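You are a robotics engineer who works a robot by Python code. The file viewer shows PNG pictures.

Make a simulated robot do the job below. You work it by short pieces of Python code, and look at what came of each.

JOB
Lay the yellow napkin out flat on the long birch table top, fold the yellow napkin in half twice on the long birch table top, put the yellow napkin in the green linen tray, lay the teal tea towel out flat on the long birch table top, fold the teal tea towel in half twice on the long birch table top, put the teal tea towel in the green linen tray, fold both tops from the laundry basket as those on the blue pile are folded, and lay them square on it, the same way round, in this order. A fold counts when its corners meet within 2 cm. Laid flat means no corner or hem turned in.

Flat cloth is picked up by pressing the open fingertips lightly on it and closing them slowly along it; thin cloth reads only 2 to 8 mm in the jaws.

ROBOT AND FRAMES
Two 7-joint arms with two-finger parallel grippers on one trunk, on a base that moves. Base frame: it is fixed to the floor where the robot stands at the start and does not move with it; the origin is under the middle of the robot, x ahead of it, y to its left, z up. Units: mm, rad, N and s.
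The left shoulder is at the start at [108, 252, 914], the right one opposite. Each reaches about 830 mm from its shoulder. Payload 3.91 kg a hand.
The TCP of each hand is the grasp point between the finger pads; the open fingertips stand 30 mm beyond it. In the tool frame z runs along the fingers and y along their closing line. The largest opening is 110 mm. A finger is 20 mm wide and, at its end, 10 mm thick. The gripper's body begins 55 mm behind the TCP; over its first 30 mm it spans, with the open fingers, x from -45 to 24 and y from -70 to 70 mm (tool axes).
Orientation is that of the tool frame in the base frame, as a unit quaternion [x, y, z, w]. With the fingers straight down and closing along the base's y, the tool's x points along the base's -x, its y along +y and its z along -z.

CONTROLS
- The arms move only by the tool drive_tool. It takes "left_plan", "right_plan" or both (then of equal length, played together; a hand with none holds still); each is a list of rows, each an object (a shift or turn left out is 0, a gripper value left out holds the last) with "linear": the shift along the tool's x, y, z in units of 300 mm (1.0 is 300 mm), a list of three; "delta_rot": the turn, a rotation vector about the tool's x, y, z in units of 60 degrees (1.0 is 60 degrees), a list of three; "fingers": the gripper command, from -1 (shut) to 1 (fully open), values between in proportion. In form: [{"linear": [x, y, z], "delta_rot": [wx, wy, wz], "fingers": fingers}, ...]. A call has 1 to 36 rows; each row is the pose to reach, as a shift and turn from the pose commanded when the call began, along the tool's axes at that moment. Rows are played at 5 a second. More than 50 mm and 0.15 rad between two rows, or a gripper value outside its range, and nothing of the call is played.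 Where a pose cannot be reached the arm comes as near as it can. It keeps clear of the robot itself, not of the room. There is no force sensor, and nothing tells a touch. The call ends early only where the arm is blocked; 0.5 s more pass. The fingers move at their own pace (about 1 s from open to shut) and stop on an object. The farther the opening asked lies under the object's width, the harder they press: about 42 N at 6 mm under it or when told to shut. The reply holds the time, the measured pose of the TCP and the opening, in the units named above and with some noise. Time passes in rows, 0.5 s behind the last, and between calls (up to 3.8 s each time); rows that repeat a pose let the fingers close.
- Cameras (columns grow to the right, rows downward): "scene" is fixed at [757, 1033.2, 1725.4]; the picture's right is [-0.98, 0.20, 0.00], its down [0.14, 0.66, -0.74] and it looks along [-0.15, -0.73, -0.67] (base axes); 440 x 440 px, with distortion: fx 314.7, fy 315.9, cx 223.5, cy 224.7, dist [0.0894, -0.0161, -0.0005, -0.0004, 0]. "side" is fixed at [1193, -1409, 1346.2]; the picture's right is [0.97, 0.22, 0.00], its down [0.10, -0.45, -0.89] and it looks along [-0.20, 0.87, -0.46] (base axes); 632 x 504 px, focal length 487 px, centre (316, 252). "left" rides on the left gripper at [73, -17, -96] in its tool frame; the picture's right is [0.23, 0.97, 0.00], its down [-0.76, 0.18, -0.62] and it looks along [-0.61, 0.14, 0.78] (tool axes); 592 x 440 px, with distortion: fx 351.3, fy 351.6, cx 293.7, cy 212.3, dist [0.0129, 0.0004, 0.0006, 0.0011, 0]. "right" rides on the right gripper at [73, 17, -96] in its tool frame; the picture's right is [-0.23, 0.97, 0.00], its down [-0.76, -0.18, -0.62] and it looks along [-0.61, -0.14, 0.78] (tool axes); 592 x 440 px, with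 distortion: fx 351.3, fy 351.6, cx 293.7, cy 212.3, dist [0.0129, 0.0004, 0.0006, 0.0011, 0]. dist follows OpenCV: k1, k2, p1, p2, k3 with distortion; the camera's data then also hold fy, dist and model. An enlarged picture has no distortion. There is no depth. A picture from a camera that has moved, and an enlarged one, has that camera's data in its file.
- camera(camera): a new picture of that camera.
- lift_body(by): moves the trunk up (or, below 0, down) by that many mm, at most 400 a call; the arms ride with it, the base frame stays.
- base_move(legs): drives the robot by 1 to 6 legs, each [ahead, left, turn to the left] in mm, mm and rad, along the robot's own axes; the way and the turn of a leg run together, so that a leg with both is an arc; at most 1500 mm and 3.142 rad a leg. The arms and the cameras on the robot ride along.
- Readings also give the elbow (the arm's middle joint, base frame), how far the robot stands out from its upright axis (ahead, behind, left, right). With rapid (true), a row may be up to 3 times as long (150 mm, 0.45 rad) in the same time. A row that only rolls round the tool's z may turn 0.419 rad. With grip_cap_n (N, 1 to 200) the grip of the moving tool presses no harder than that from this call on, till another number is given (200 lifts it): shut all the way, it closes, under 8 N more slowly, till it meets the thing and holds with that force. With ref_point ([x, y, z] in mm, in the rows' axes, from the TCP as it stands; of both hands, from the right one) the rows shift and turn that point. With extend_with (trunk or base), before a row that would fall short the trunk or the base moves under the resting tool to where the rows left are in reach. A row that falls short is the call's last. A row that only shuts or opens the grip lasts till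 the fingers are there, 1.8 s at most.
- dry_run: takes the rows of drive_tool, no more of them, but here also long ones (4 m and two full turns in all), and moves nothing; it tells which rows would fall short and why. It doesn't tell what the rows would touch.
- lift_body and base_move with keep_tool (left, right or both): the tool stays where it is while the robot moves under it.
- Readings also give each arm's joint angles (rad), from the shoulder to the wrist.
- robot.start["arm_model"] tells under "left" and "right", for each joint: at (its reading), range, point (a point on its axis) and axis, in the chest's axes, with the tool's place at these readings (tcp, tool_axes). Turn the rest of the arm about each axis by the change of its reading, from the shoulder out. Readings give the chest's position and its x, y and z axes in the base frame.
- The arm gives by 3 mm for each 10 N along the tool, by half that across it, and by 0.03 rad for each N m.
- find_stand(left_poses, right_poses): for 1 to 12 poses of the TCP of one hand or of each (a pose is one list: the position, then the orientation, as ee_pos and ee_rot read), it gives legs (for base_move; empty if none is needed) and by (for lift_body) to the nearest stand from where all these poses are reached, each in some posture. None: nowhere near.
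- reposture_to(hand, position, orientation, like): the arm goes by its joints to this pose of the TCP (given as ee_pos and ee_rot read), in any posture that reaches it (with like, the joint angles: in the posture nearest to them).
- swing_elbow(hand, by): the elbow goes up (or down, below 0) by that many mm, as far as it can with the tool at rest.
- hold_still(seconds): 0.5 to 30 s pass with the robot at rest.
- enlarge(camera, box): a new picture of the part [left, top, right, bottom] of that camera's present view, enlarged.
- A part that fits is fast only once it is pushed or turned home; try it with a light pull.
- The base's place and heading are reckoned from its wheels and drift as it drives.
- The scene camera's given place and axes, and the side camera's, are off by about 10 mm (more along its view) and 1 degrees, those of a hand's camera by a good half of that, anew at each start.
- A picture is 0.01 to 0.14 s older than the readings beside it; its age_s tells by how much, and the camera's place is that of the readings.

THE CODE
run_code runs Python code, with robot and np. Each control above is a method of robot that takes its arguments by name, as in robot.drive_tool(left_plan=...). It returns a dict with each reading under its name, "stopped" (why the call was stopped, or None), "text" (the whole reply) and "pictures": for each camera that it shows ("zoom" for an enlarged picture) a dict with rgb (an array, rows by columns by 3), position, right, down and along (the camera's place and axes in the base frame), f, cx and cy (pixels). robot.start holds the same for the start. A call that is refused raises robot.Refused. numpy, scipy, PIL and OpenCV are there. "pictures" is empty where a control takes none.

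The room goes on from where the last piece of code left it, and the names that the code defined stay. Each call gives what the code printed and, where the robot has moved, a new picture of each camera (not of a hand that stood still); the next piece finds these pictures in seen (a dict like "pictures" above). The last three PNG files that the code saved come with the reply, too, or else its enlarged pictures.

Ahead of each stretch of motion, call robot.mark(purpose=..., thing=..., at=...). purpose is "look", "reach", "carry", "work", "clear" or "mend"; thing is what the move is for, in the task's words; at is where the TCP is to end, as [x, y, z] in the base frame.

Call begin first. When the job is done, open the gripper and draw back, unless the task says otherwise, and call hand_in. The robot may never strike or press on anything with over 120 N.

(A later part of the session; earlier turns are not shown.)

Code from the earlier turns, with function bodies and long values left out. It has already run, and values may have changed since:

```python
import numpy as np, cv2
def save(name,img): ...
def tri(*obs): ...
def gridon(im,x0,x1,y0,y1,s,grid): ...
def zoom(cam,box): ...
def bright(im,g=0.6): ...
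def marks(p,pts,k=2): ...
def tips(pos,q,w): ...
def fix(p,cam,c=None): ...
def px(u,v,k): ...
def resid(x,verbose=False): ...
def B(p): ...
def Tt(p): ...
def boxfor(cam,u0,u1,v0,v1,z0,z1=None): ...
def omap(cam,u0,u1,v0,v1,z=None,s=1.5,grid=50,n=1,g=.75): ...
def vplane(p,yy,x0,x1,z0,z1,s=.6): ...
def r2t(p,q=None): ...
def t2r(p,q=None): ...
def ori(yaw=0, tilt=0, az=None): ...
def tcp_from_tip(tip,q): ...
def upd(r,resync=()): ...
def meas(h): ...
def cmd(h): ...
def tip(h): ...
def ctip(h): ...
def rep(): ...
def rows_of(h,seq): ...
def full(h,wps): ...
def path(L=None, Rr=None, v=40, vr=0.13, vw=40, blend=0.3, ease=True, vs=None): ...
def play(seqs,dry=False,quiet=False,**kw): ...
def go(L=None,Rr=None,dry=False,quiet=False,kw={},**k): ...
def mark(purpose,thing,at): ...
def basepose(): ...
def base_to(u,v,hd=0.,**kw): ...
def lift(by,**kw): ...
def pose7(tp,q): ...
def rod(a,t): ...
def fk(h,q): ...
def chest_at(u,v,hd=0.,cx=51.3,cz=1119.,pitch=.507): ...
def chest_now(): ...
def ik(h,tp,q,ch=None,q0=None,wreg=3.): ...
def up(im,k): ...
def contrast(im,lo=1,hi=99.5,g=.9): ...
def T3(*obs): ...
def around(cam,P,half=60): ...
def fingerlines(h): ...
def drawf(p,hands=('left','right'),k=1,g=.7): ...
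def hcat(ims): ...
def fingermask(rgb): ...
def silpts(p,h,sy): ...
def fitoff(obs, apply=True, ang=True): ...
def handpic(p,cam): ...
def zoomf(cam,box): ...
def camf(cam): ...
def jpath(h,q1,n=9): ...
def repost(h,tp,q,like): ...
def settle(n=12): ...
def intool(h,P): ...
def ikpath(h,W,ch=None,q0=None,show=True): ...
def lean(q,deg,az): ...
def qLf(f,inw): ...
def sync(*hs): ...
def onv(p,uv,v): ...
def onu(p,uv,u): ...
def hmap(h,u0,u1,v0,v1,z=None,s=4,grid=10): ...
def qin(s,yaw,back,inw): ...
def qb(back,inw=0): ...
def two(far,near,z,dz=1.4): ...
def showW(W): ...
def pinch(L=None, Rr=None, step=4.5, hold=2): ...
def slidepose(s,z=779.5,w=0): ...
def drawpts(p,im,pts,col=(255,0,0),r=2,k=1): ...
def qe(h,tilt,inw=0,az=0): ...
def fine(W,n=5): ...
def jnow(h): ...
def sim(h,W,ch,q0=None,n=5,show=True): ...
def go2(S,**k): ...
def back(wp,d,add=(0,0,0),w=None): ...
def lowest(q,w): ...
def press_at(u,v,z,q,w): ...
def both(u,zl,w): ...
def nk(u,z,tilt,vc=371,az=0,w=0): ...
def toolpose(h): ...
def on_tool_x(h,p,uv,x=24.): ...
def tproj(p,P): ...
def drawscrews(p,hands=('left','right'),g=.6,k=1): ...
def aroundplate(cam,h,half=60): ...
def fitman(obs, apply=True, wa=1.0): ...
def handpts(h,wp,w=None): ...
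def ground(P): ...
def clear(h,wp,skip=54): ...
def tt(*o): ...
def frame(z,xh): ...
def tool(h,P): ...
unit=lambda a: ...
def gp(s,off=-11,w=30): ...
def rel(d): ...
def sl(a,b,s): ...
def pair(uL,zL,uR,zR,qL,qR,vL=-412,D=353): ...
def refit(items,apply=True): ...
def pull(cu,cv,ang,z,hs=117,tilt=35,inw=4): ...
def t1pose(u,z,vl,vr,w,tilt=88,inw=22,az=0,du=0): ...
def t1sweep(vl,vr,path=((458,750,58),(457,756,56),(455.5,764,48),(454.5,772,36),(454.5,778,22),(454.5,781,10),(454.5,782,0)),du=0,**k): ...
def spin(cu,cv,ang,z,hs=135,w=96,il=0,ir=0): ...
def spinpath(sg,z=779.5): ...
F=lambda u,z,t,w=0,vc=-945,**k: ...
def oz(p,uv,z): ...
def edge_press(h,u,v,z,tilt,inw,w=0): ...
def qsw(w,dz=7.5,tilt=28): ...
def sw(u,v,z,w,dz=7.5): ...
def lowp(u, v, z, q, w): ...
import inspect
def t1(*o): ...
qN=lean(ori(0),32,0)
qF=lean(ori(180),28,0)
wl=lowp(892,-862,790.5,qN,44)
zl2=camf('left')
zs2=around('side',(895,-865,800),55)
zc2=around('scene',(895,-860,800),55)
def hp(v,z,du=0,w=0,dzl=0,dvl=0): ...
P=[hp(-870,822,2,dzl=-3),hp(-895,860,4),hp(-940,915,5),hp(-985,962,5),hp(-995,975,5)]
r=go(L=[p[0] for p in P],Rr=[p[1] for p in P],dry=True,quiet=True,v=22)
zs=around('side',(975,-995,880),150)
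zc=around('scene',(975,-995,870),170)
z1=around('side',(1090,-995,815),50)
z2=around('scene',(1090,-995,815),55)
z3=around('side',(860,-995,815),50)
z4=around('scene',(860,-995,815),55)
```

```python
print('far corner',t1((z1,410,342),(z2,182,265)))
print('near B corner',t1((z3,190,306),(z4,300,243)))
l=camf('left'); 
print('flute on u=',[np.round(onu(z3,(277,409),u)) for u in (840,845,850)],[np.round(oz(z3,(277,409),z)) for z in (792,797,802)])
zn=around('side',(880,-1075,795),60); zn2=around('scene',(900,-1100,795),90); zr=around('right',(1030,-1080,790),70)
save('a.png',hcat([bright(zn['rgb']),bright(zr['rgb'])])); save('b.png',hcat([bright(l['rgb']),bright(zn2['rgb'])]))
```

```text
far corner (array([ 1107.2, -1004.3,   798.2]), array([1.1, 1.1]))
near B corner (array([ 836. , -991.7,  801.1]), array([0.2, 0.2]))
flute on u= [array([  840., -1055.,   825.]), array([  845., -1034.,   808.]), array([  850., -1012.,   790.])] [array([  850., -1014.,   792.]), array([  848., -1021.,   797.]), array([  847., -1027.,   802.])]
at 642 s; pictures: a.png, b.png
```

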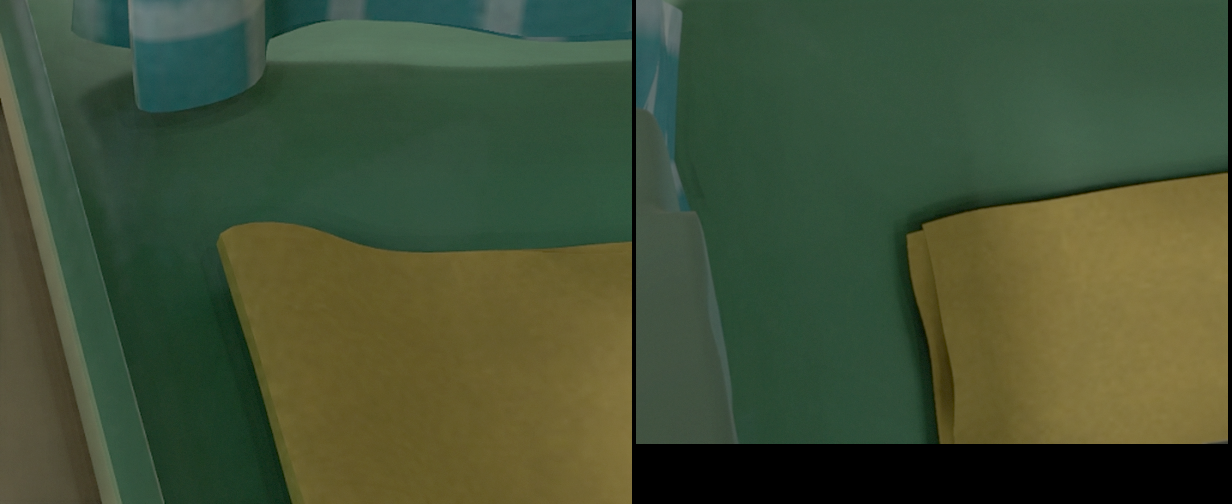

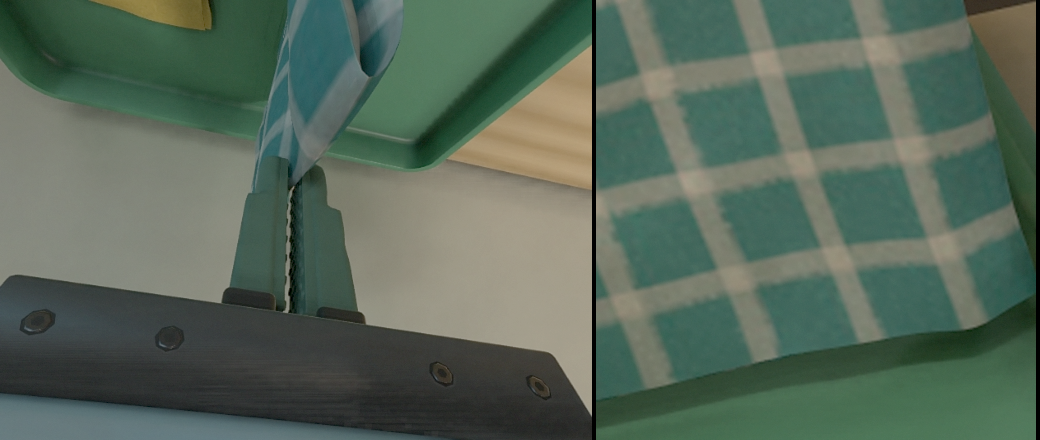

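```python
def hp2(v,z,t,du=5,w=0):
    ql=lean(qN,t,-90); qr=lean(qF,t,-90)
    a=lowp(892+du,v,z,qN,0); b=lowp(1057.5+du,v,z,qF,0)
    return (a[0],ql,w),(b[0],qr,w)
print(hp2(-1050,980,15)[0][1].apply([0,0,1]),hp2(-1050,980,15)[1][1].apply([0,0,1]))
P1=[hp2(-1030,984,8),hp2(-1056,984,15),hp2(-1054,975,15),hp2(-1040,965,15),hp2(-1010,956,14),hp2(-978,946,12)]
P2=[hp2(-950,929,10),hp2(-915,889,8),hp2(-884,848,6),hp2(-862,814,4),hp2(-851,797,3),hp2(-848,792,3)]
P=P1+P2
r=go(L=[p[0] for p in P],Rr=[p[1] for p in P],dry=True,quiet=True,v=30)
for p in P2[-2:]: print(clear('left',p[0]),clear('right',(p[1][0],p[1][1],16)))
```

```text
[ 0.52991926 -0.219491   -0.81915156] [ 0.46947156 -0.22852365 -0.85286188]
dry 13 rows: right hand would fall short: row 12, 13 (row 12: the arm would meet the robot's body; short by 4.0 mm and 0.0 rad; the last pose is in reach with the trunk moved by -200.0 mm; with extend_with the robot looks for a place from which the rows are in reach)
(11.5, 32.3, array([ 884., -834.,  817.])) (11.1, 26.8, array([ 992., -796.,  853.]))
(6.5, 27.3, array([ 884., -831.,  812.])) (6.1, 22.7, array([ 992., -810.,  849.]))
at 642 s; pictures: scene, side
```

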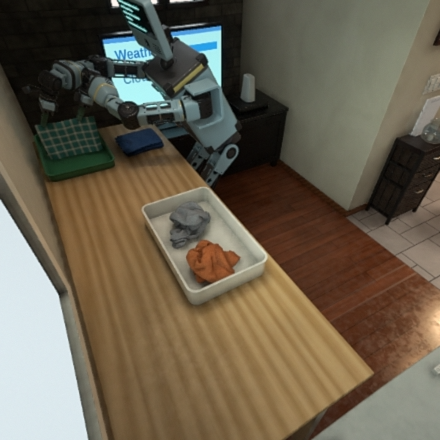

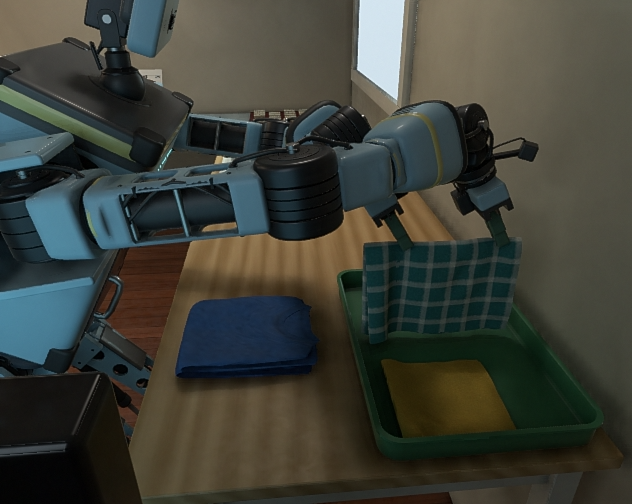

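```python
go(L=[p[0] for p in P1],Rr=[p[1] for p in P1],v=20)
zs=around('side',(975,-1000,850),150); zc=around('scene',(975,-1000,850),170)
save('a.png',hcat([bright(zs['rgb']),bright(zc['rgb'])]))
```

```text
l tip [  906.1 -1030.1   985.7] err [  0.7 -53.5  34.7] 0.060 w 3.9 j [ 1.94 -0.27 -1.15  1.18  0.74 -1.64  1.29] el [ 702. -723. 1069.]
r tip [ 1069.  -1040.3   985. ] err [ -2.2 -62.5  34.4] 0.009 w 3.7 j [ 2.32  0.28 -1.81  1.    1.38 -1.3  -2.44] el [  712. -1173.  1171.]
at 645 s; pictures: scene, right, left, side, a.png
```

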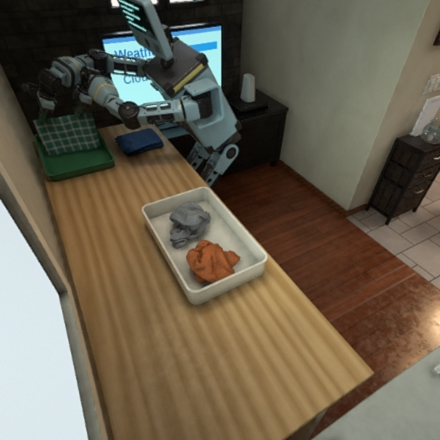

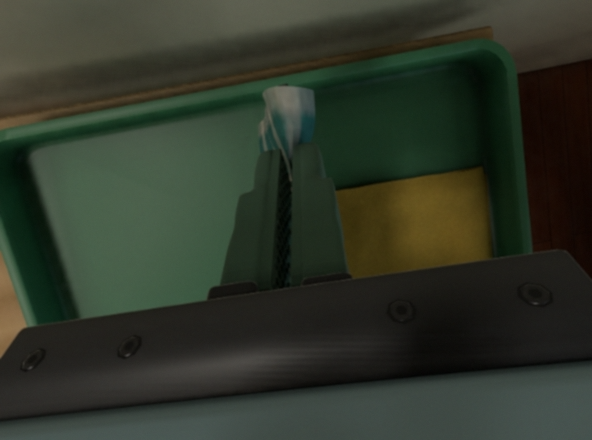

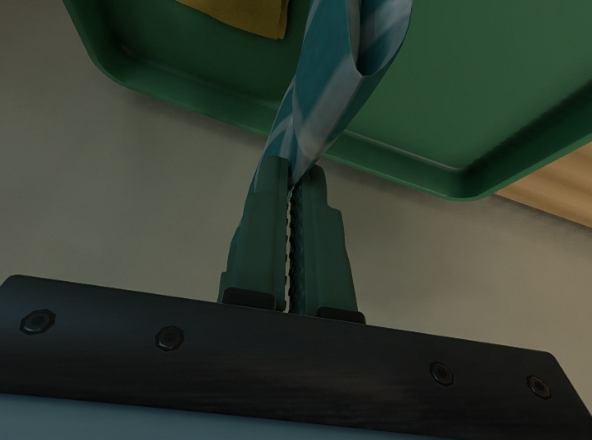

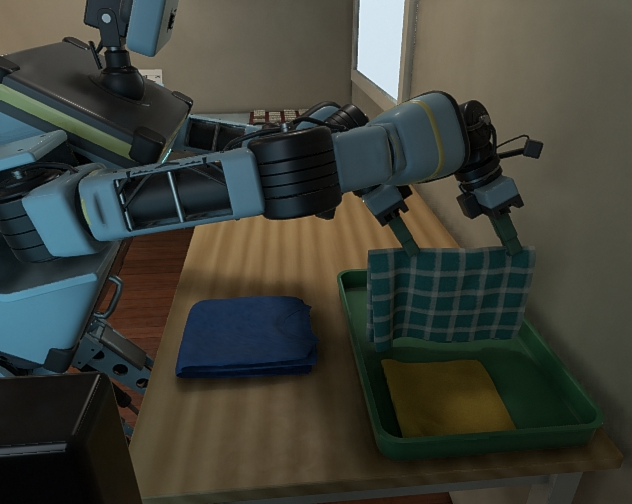

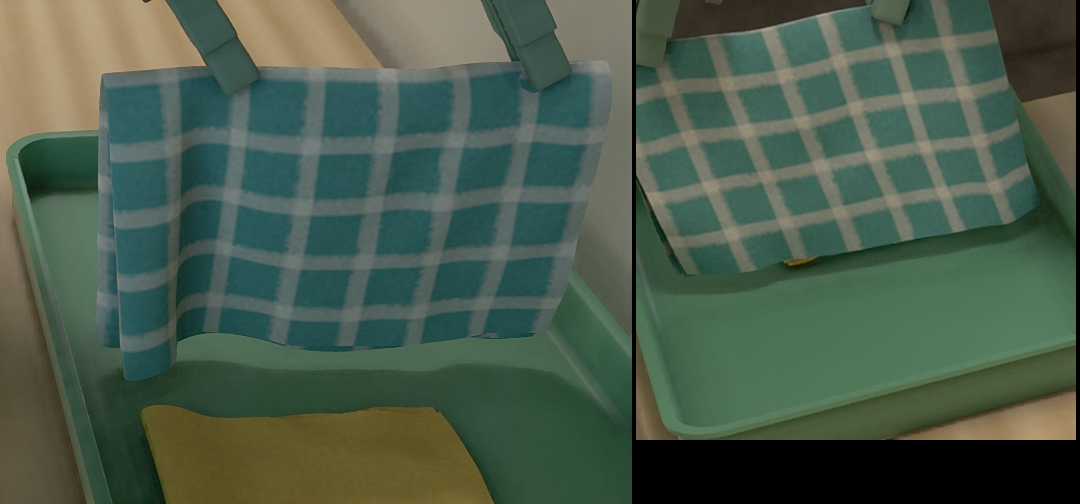

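```python
b,_=basepose()
base_to(320,b[1]-32,0.0)
sync('left','right'); rep()
vl=tip('left')[1]
P1=[hp2(vl+2,976,11),hp2(vl+15,966,11),hp2(vl+45,957,11),hp2(vl+78,947,10)]
r=go(L=[p[0] for p in P1],Rr=[p[1] for p in P1],dry=True,quiet=True,v=20)
if 'every row' in r['text']:
    go(L=[p[0] for p in P1],Rr=[p[1] for p in P1],v=20)
zs=around('side',(975,-1000,850),150); zc=around('scene',(975,-1000,850),170)
save('a.png',hcat([bright(zs['rgb']),bright(zc['rgb'])]))
```

```text
base (array([ 320.98885543, -890.07277243]), np.float64(-0.004499106613515214)) None
l tip [  905.  -1064.    984.9] err [0. 0. 0.] 0.000 w 3.9 j [ 1.94 -0.27 -1.15  1.18  0.74 -1.65  1.29] el [ 703. -757. 1072.]
r tip [ 1070.  -1075.    984.8] err [0. 0. 0.] 0.000 w 3.7 j [ 2.31  0.28 -1.81  1.    1.38 -1.3  -2.44] el [  710. -1205.  1176.]
dry 6 rows: every row is in reach
l tip [ 906.8 -985.9  951.8] err [ 1.3  0.1 -0.5] 0.001 w 3.9 j [ 1.81 -0.02 -1.14  1.5   0.71 -1.68  1.32] el [ 713. -674. 1027.]
r tip [1073.  -987.4  953.3] err [ 1.5 -1.5  1.5] 0.005 w 3.7 j [ 2.23  0.07 -1.77  0.84  1.34 -1.29 -2.37] el [  722. -1140.  1148.]
at 652 s; pictures: scene, right, left, side, a.png
```

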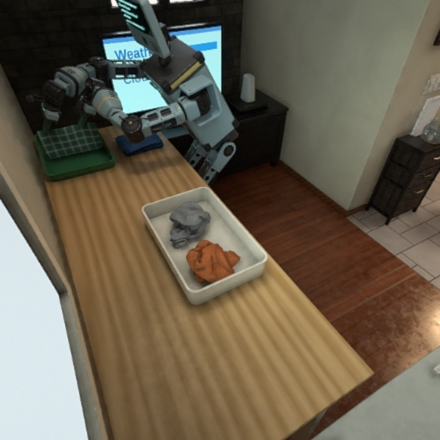

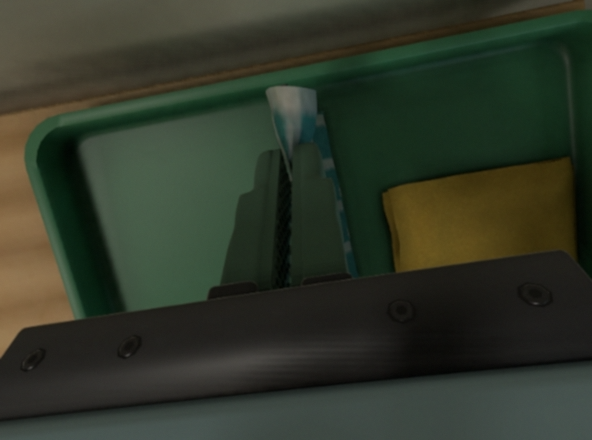

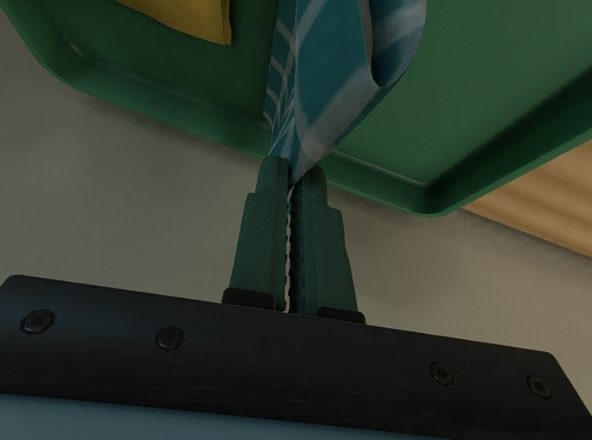

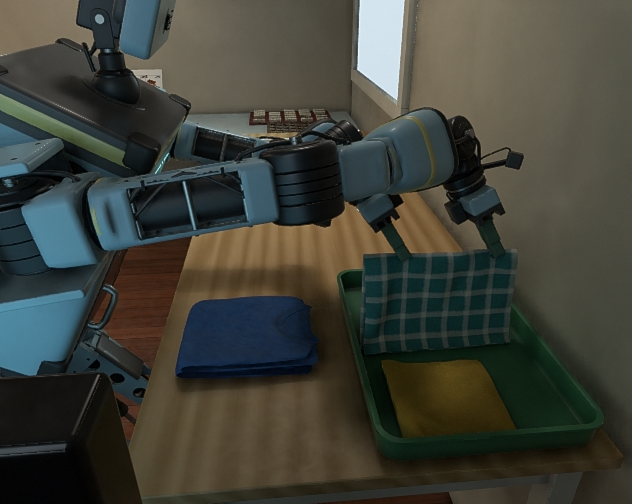

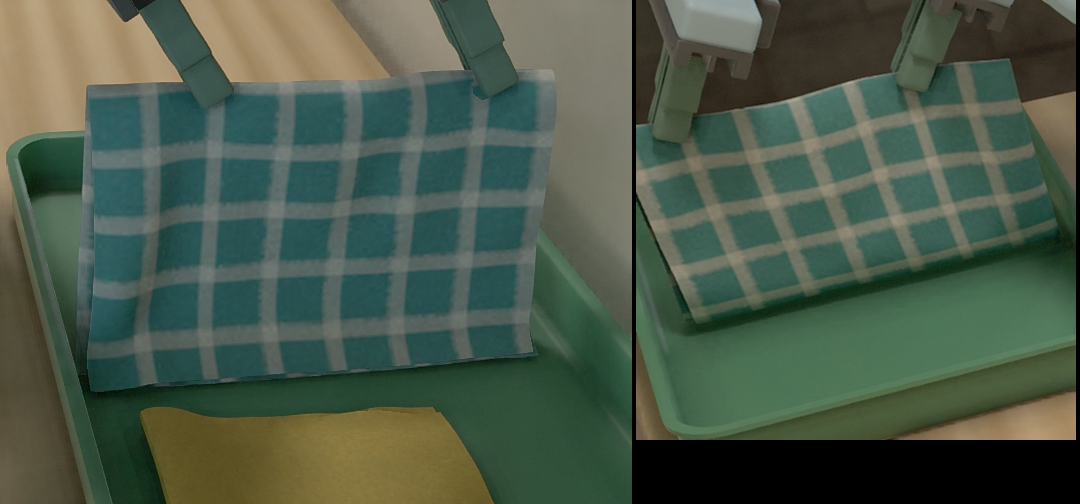

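```python
P2=[hp2(-957,933,10),hp2(-920,894,10)]
r=go(L=[p[0] for p in P2],Rr=[p[1] for p in P2],dry=True,quiet=True,v=22)
if 'every row' in r['text']:
    go(L=[p[0] for p in P2],Rr=[p[1] for p in P2],v=22)
    c0={h:ctip(h) for h in ('left','right')}
    base_to(324,-805,0.0,keep_tool='both')
    sync('left','right'); rep()
    P3=[hp2(-888,851,12),hp2(-866,817,14),hp2(-855,800,15),hp2(-852,793,15)]
    r=go(L=[p[0] for p in P3],Rr=[p[1] for p in P3],dry=True,quiet=True,v=18)
    p=P3[-1]; print(clear('left',(p[0][0],p[0][1],14)),clear('right',(p[1][0],p[1][1],14)))
zs=around('side',(975,-980,830),150); zc=around('scene',(975,-960,830),170)
save('a.png',hcat([bright(zs['rgb']),bright(zc['rgb'])]))
```

```text
dry 5 rows: every row is in reach
l tip [ 905.3 -919.   901.2] err [-0.2  1.   1.8] 0.003 w 3.9 j [ 1.69  0.18 -1.17  1.7   0.69 -1.62  1.32] el [ 703. -605.  991.]
r tip [1071.7 -919.9  899.9] err [ 0.3 -0.   1.2] 0.005 w 3.7 j [ 2.12 -0.16 -1.77  0.55  1.3  -1.23 -2.39] el [  714. -1061.  1109.]
base (array([ 324.57739298, -801.17416503]), np.float64(0.0015008933864847918)) None
l tip [ 905.4 -918.5  900.9] err [0. 0. 0.] 0.000 w 3.9 j [ 1.74 -0.06 -1.22  1.46  0.65 -1.59  1.35] el [ 711. -601. 1002.]
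r tip [1071.4 -919.8  899.8] err [0. 0. 0.] 0.000 w 3.7 j [ 2.18  0.14 -1.84  0.93  1.31 -1.21 -2.3 ] el [  727. -1073.  1128.]
dry 8 rows: every row is in reach
(3.8, 20.6, array([ 840., -803.,  847.])) (3.8, 14.7, array([ 992., -804.,  841.]))
at 656 s; pictures: scene, right, left, side, a.png
```

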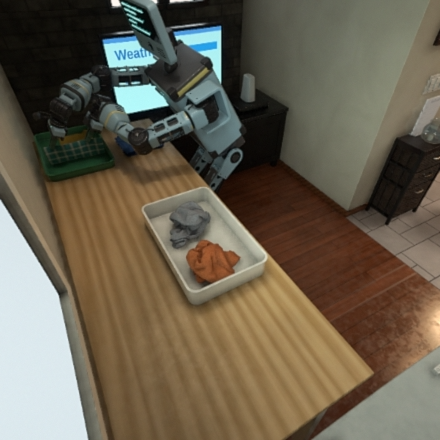

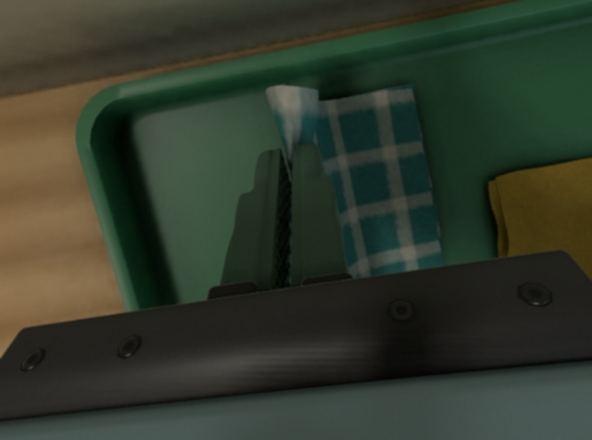

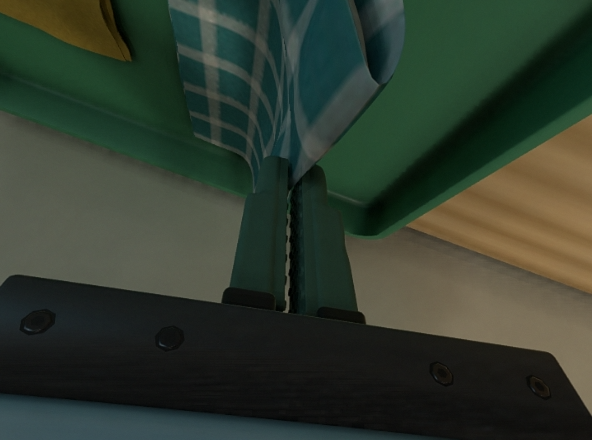

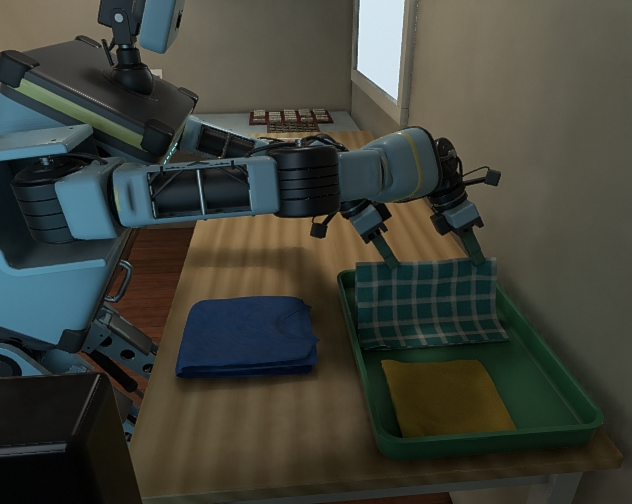

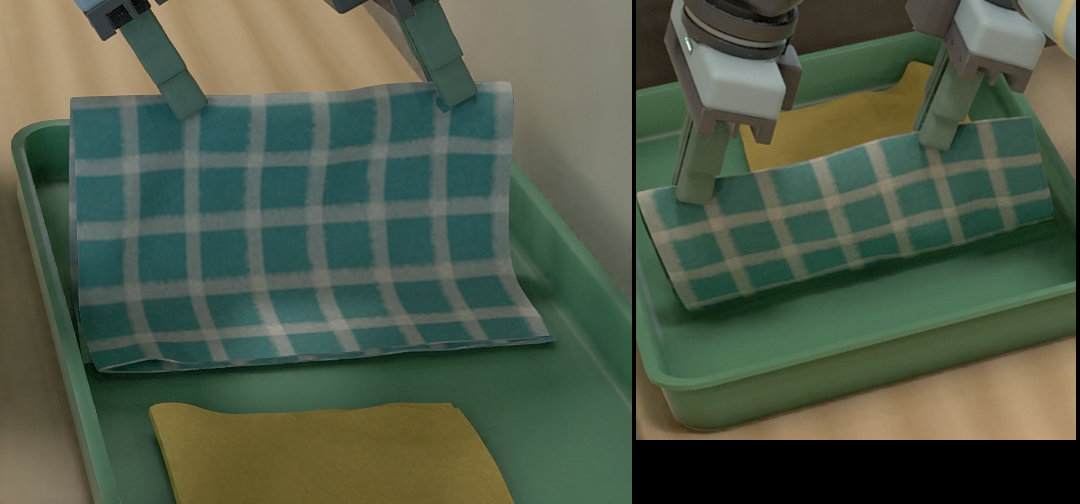

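```python
print(oz(zs,(553,338),789),oz(zs,(100,371),789))
z1=around('side',(1095,-1015,790),30); z2=around('scene',(1105,-985,795),40); z3=around('right',(1100,-1010,790),35); z4=around('side',(850,-1020,790),35)
save('a.png',hcat([bright(z1['rgb']),bright(z4['rgb'])])); save('b.png',hcat([bright(z2['rgb']),bright(z3['rgb'])]))
```

```text
[ 1109.6 -1022.5   789. ] [  838.  -1026.8   789. ]
at 656 s; pictures: a.png, b.png
```

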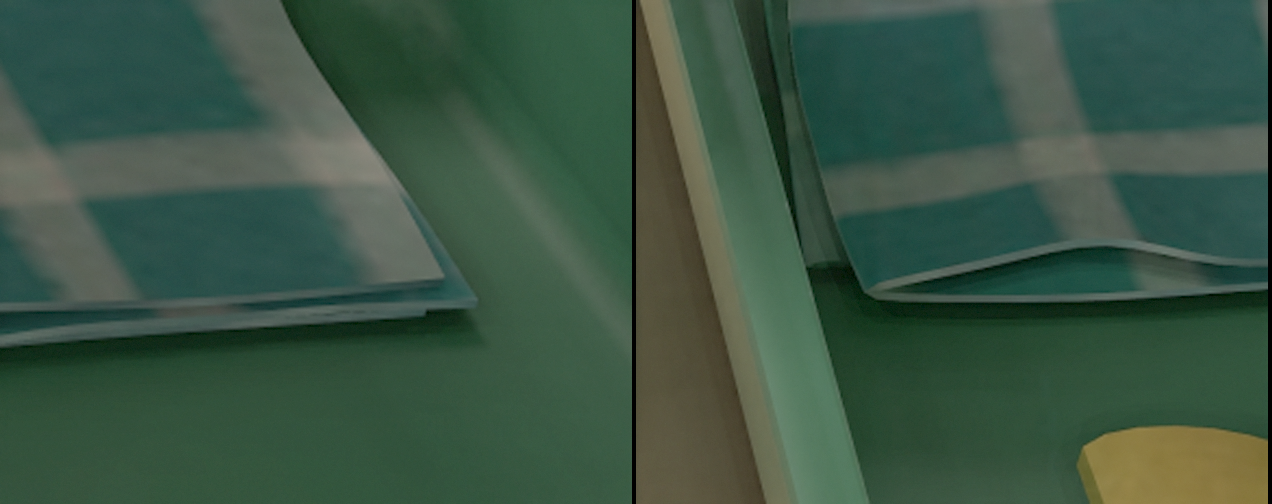

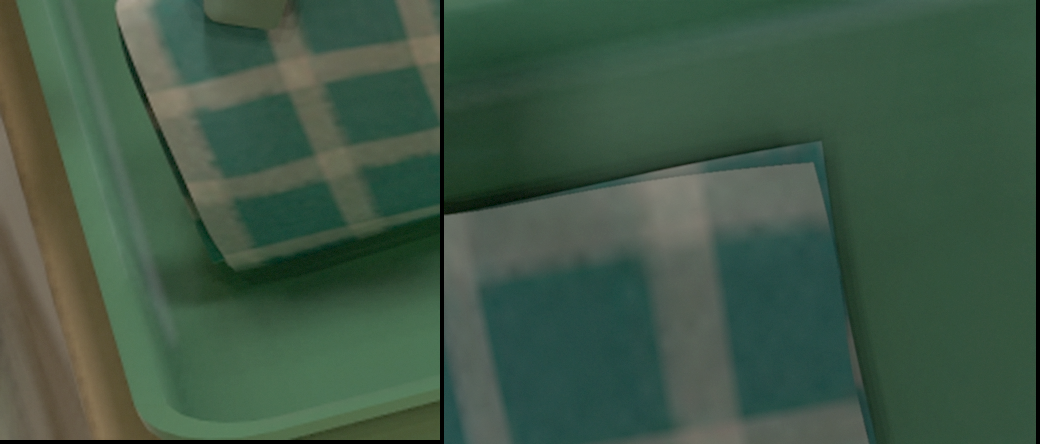

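```python
P3=[hp2(-885,851,11),hp2(-862,817,12),hp2(-851,800,12),hp2(-848,793.5,12)]
r=go(L=[p[0] for p in P3],Rr=[p[1] for p in P3],dry=True,quiet=True,v=18)
p=P3[-1]; print(clear('left',(p[0][0],p[0][1],14)),clear('right',(p[1][0],p[1][1],14)))
if 'every row' in r['text']:
    go(L=[p[0] for p in P3],Rr=[p[1] for p in P3],v=18)
zs=around('side',(975,-940,800),150); zc=around('scene',(975,-900,800),150); z1=around('side',(1095,-1015,790),30)
save('a.png',hcat([bright(zs['rgb']),bright(zc['rgb'])])); save('b.png',bright(z1['rgb']))
```

```text
dry 8 rows: every row is in reach
(5.1, 23.6, array([ 840., -801.,  850.])) (5.1, 17.7, array([ 992., -803.,  844.]))
l tip [ 905.7 -849.3  797.3] err [ 0.1 -1.3 -1.6] 0.004 w 3.9 j [ 1.54  0.18 -1.28  1.61  0.54 -1.41  1.36] el [ 683. -522.  942.]
r tip [1071.  -847.2  798.5] err [-0.4  0.9  0.2] 0.007 w 3.7 j [ 1.95 -0.19 -1.85  0.47  1.23 -1.1  -2.35] el [ 712. -966. 1057.]
at 658 s; pictures: scene, right, left, side, a.png, b.png
```

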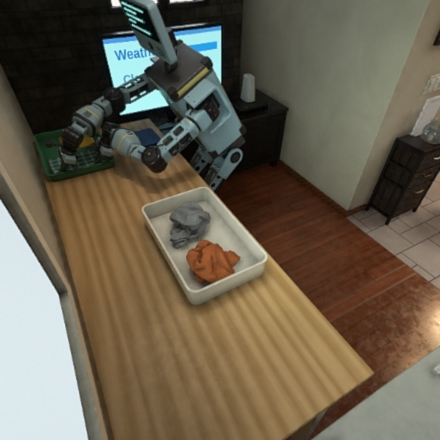

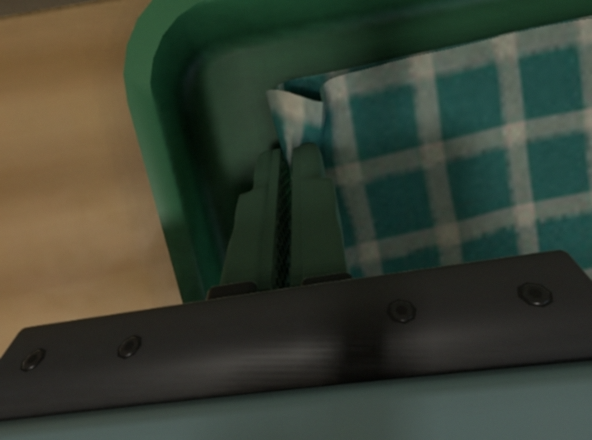

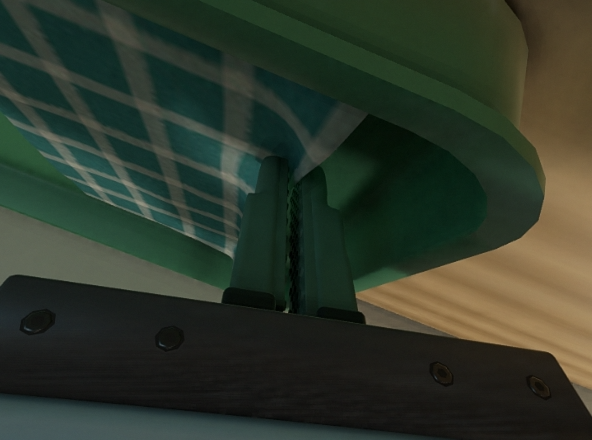

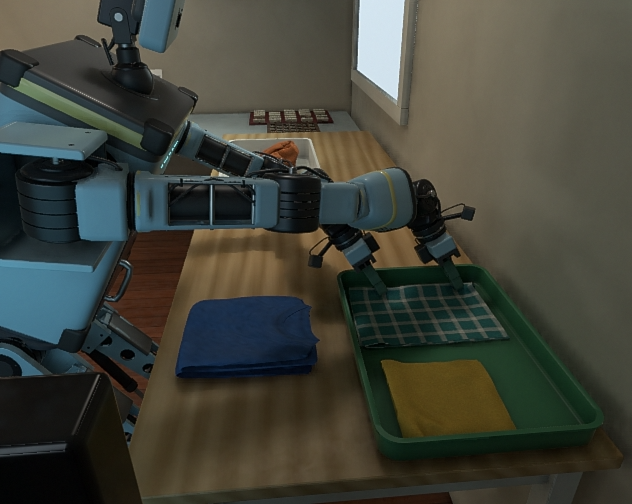

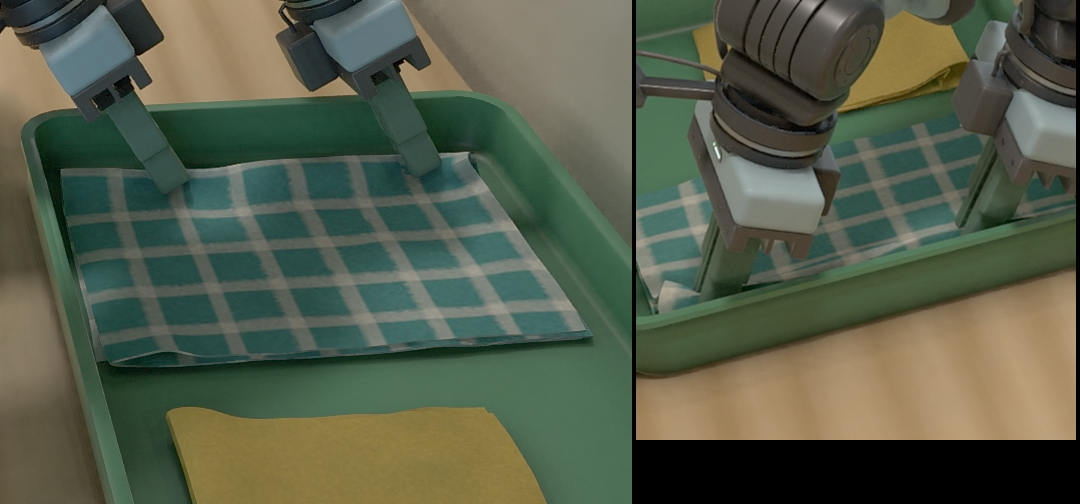

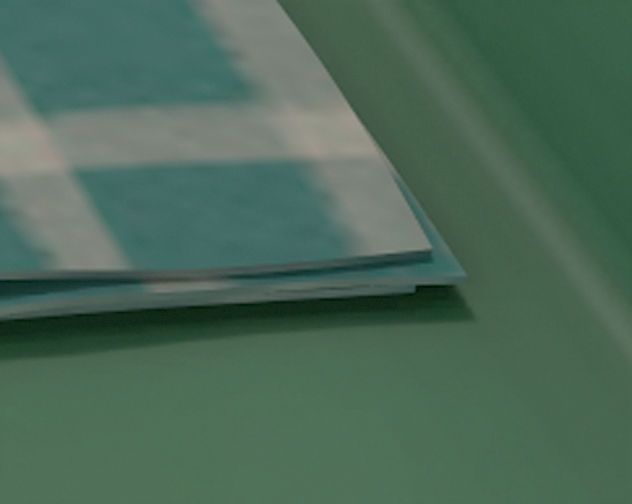

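```python
mark('clear','teal tea towel',(960,-850,900))
p=P3[-1]
A=[(p[0][0],p[0][1],15),(p[1][0],p[1][1],15)]
B1=[back(A[0],22,(0,-3,4),16),back(A[1],22,(0,-3,4),16)]
C1=[back(A[0],60,(0,-6,25),24),back(A[1],60,(0,-6,25),24)]
seq=[A,A,B1,C1]
r=go(L=[s[0] for s in seq],Rr=[s[1] for s in seq],dry=True,quiet=True,v=20)
if 'every row' in r['text']:
    go(L=[s[0] for s in seq],Rr=[s[1] for s in seq],v=20)
zs=around('side',(975,-940,800),150); zc=around('scene',(975,-900,800),150); z1=around('side',(1095,-1015,790),30); z3=around('right',(1100,-930,790),110)
save('a.png',hcat([bright(zs['rgb']),bright(zc['rgb'])])); save('b.png',hcat([bright(z1['rgb']),bright(z3['rgb'])]))
```

```text
dry 6 rows: every row is in reach
l tip [ 873.8 -844.7  872.3] err [ 0.1 -1.3 -1.3] 0.005 w 23.6 j [ 1.62  0.19 -1.21  1.8   0.63 -1.62  1.41] el [ 697. -516.  966.]
r tip [1046.4 -843.4  874.8] err [ 3.3 -0.5 -0.2] 0.004 w 23.5 j [ 2.14 -0.02 -1.85  0.89  1.27 -1.25 -2.17] el [  725. -1019.  1116.]
at 660 s; pictures: scene, right, left, side, a.png, b.png
```

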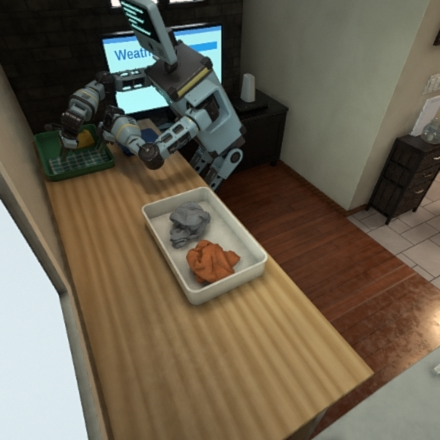

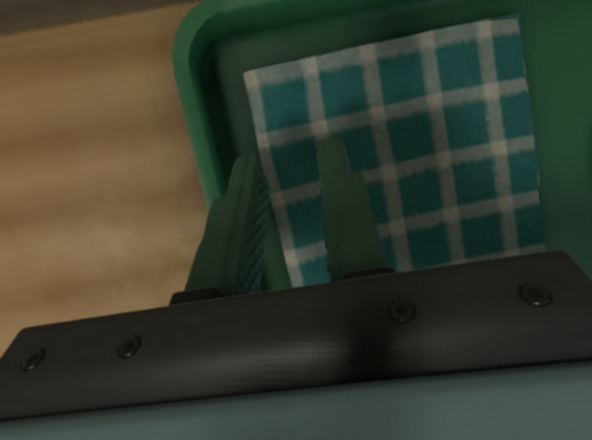

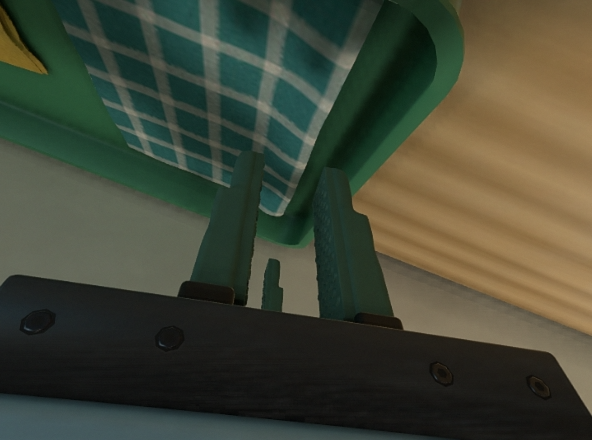

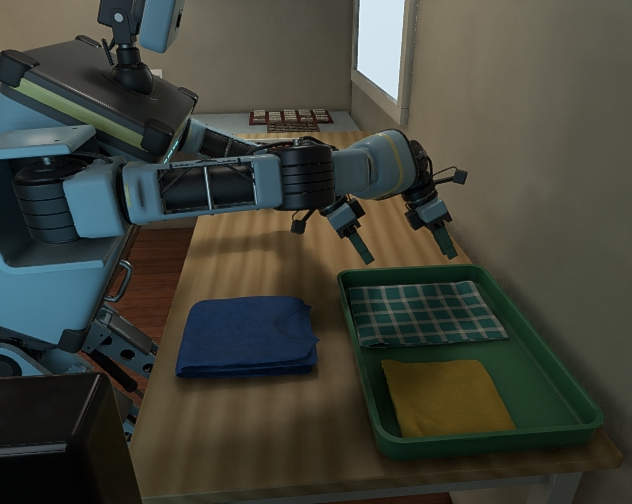

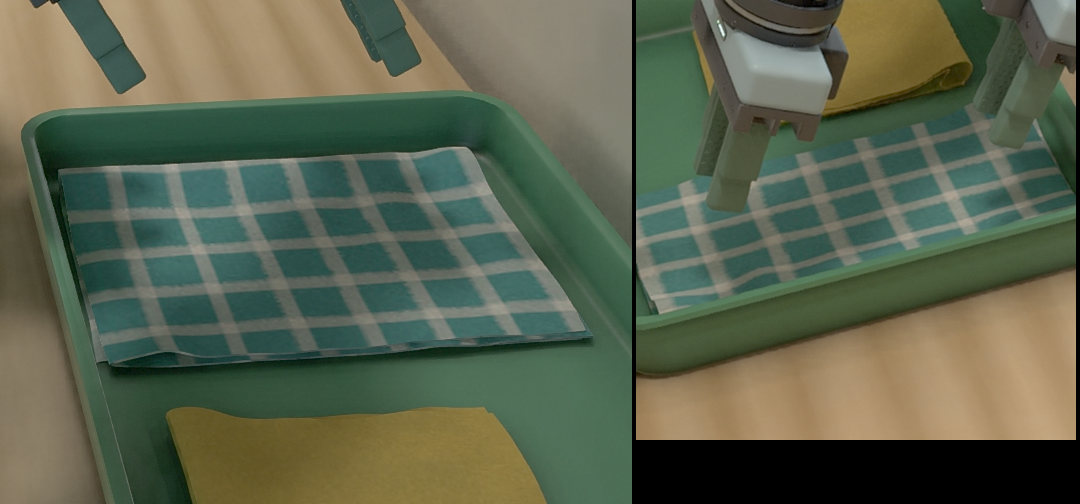

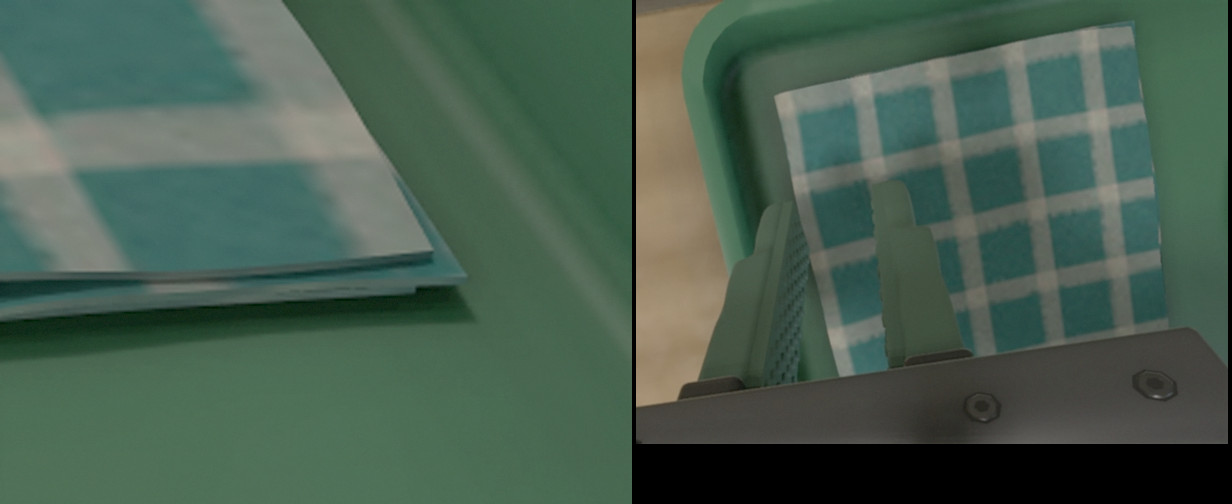

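```python
zr=around('right',(1100,-845,800),30); zl=around('left',(1100,-850,800),35); zc=around('scene',(1110,-960,790),55); zs=around('side',(1095,-850,800),35)
save('a.png',hcat([bright(zr['rgb']),bright(zl['rgb'])])); save('b.png',hcat([bright(zc['rgb']),bright(zs['rgb'])]))
```

```text
at 660 s; pictures: a.png, b.png
```

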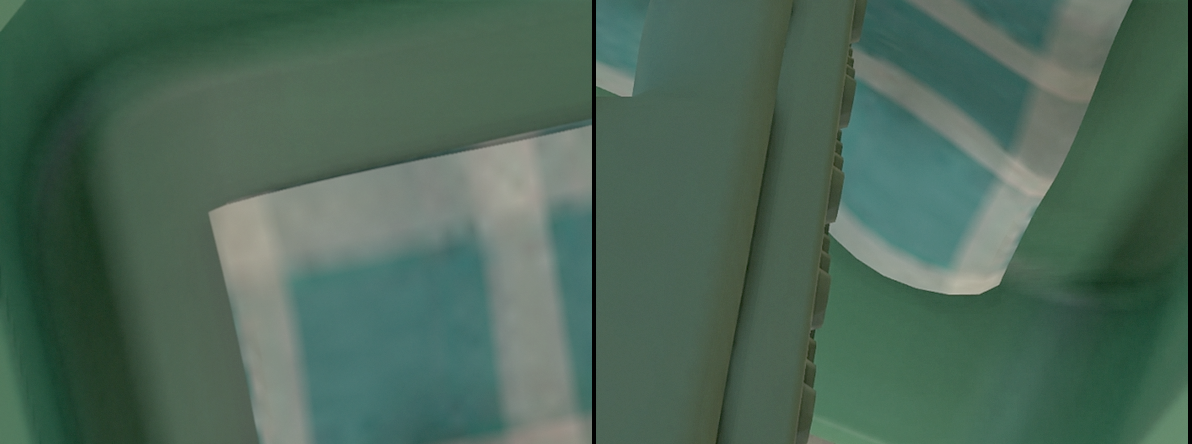

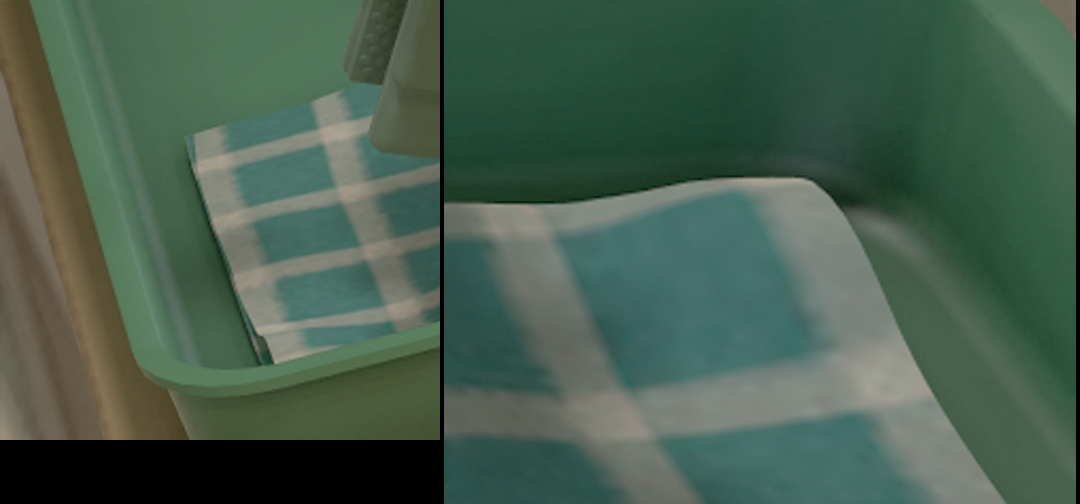

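```python
z1=around('side',(630,-965,800),120); z2=around('scene',(680,60,820),130); z3=around('scene',(680,-150,820),130)
z4=around('side',(730,-1000,800),55); z5=around('side',(540,-1030,795),55)
save('a.png',hcat([up(bright(z1['rgb'],.55),2)])); save('b.png',hcat([up(bright(z2['rgb'],.7),1.45) if False else bright(z2['rgb'],.7),bright(z3['rgb'],.7)])); save('c.png',hcat([bright(z5['rgb'],.5),bright(z4['rgb'],.5)]))
```

```text
at 660 s; pictures: a.png, b.png, c.png
```

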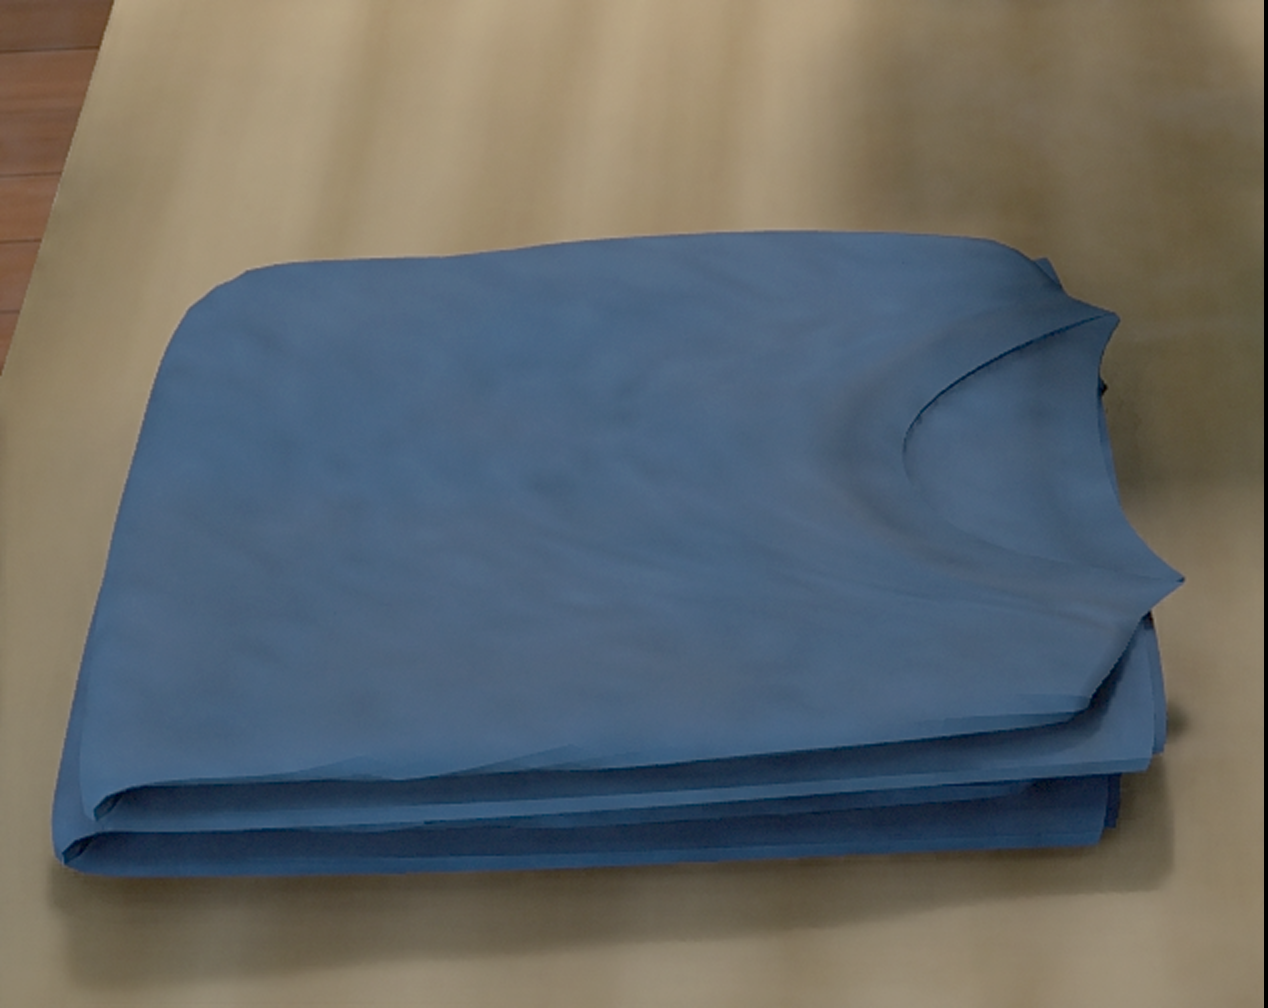

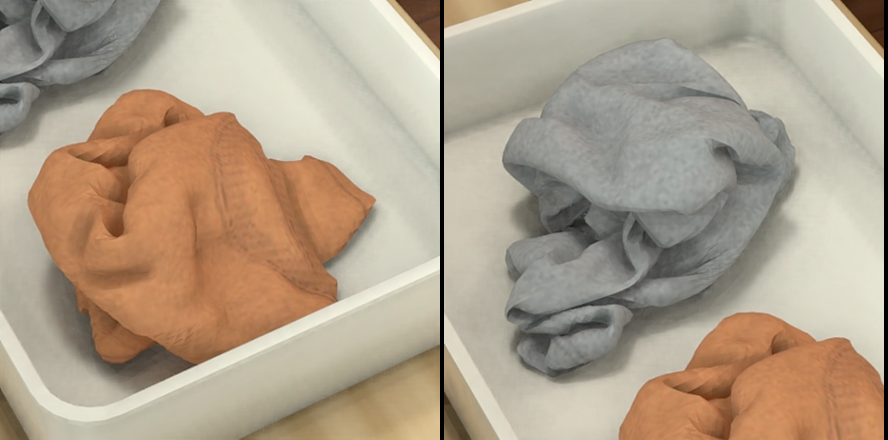

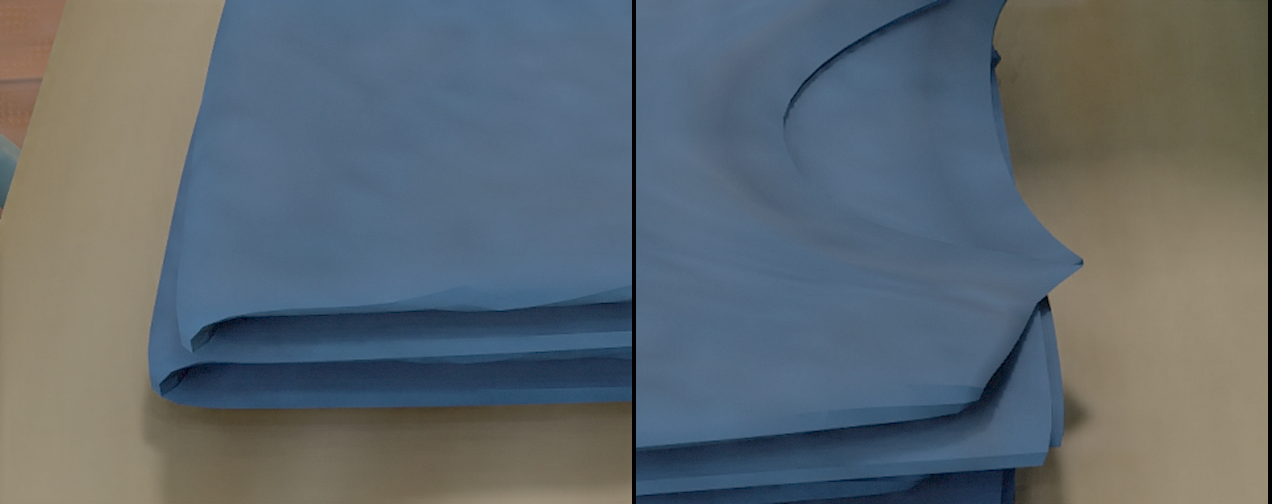

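```python
m=omap('scene',520,840,-90,190,z=840,s=2.2,n=2); save('a.png',m)
m=omap('scene',520,840,-320,-40,z=840,s=2.2,n=2); save('b.png',m)
z2=around('scene',(620,80,840),75); z3=around('side',(680,-50,850),170)
save('c.png',hcat([bright(z2['rgb'],.8),bright(z3['rgb'],.7)]))
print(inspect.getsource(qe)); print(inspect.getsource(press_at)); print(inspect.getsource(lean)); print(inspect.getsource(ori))
```

```text
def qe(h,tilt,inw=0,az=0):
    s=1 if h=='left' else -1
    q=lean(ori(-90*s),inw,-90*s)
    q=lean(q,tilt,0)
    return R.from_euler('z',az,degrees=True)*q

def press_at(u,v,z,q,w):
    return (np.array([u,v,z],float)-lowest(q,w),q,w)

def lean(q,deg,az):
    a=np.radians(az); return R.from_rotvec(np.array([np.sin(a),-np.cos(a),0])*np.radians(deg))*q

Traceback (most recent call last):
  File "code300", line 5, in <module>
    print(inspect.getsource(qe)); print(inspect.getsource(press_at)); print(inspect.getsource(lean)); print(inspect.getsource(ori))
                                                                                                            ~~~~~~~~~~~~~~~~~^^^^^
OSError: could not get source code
at 660 s; pictures: a.png, b.png, c.png
```

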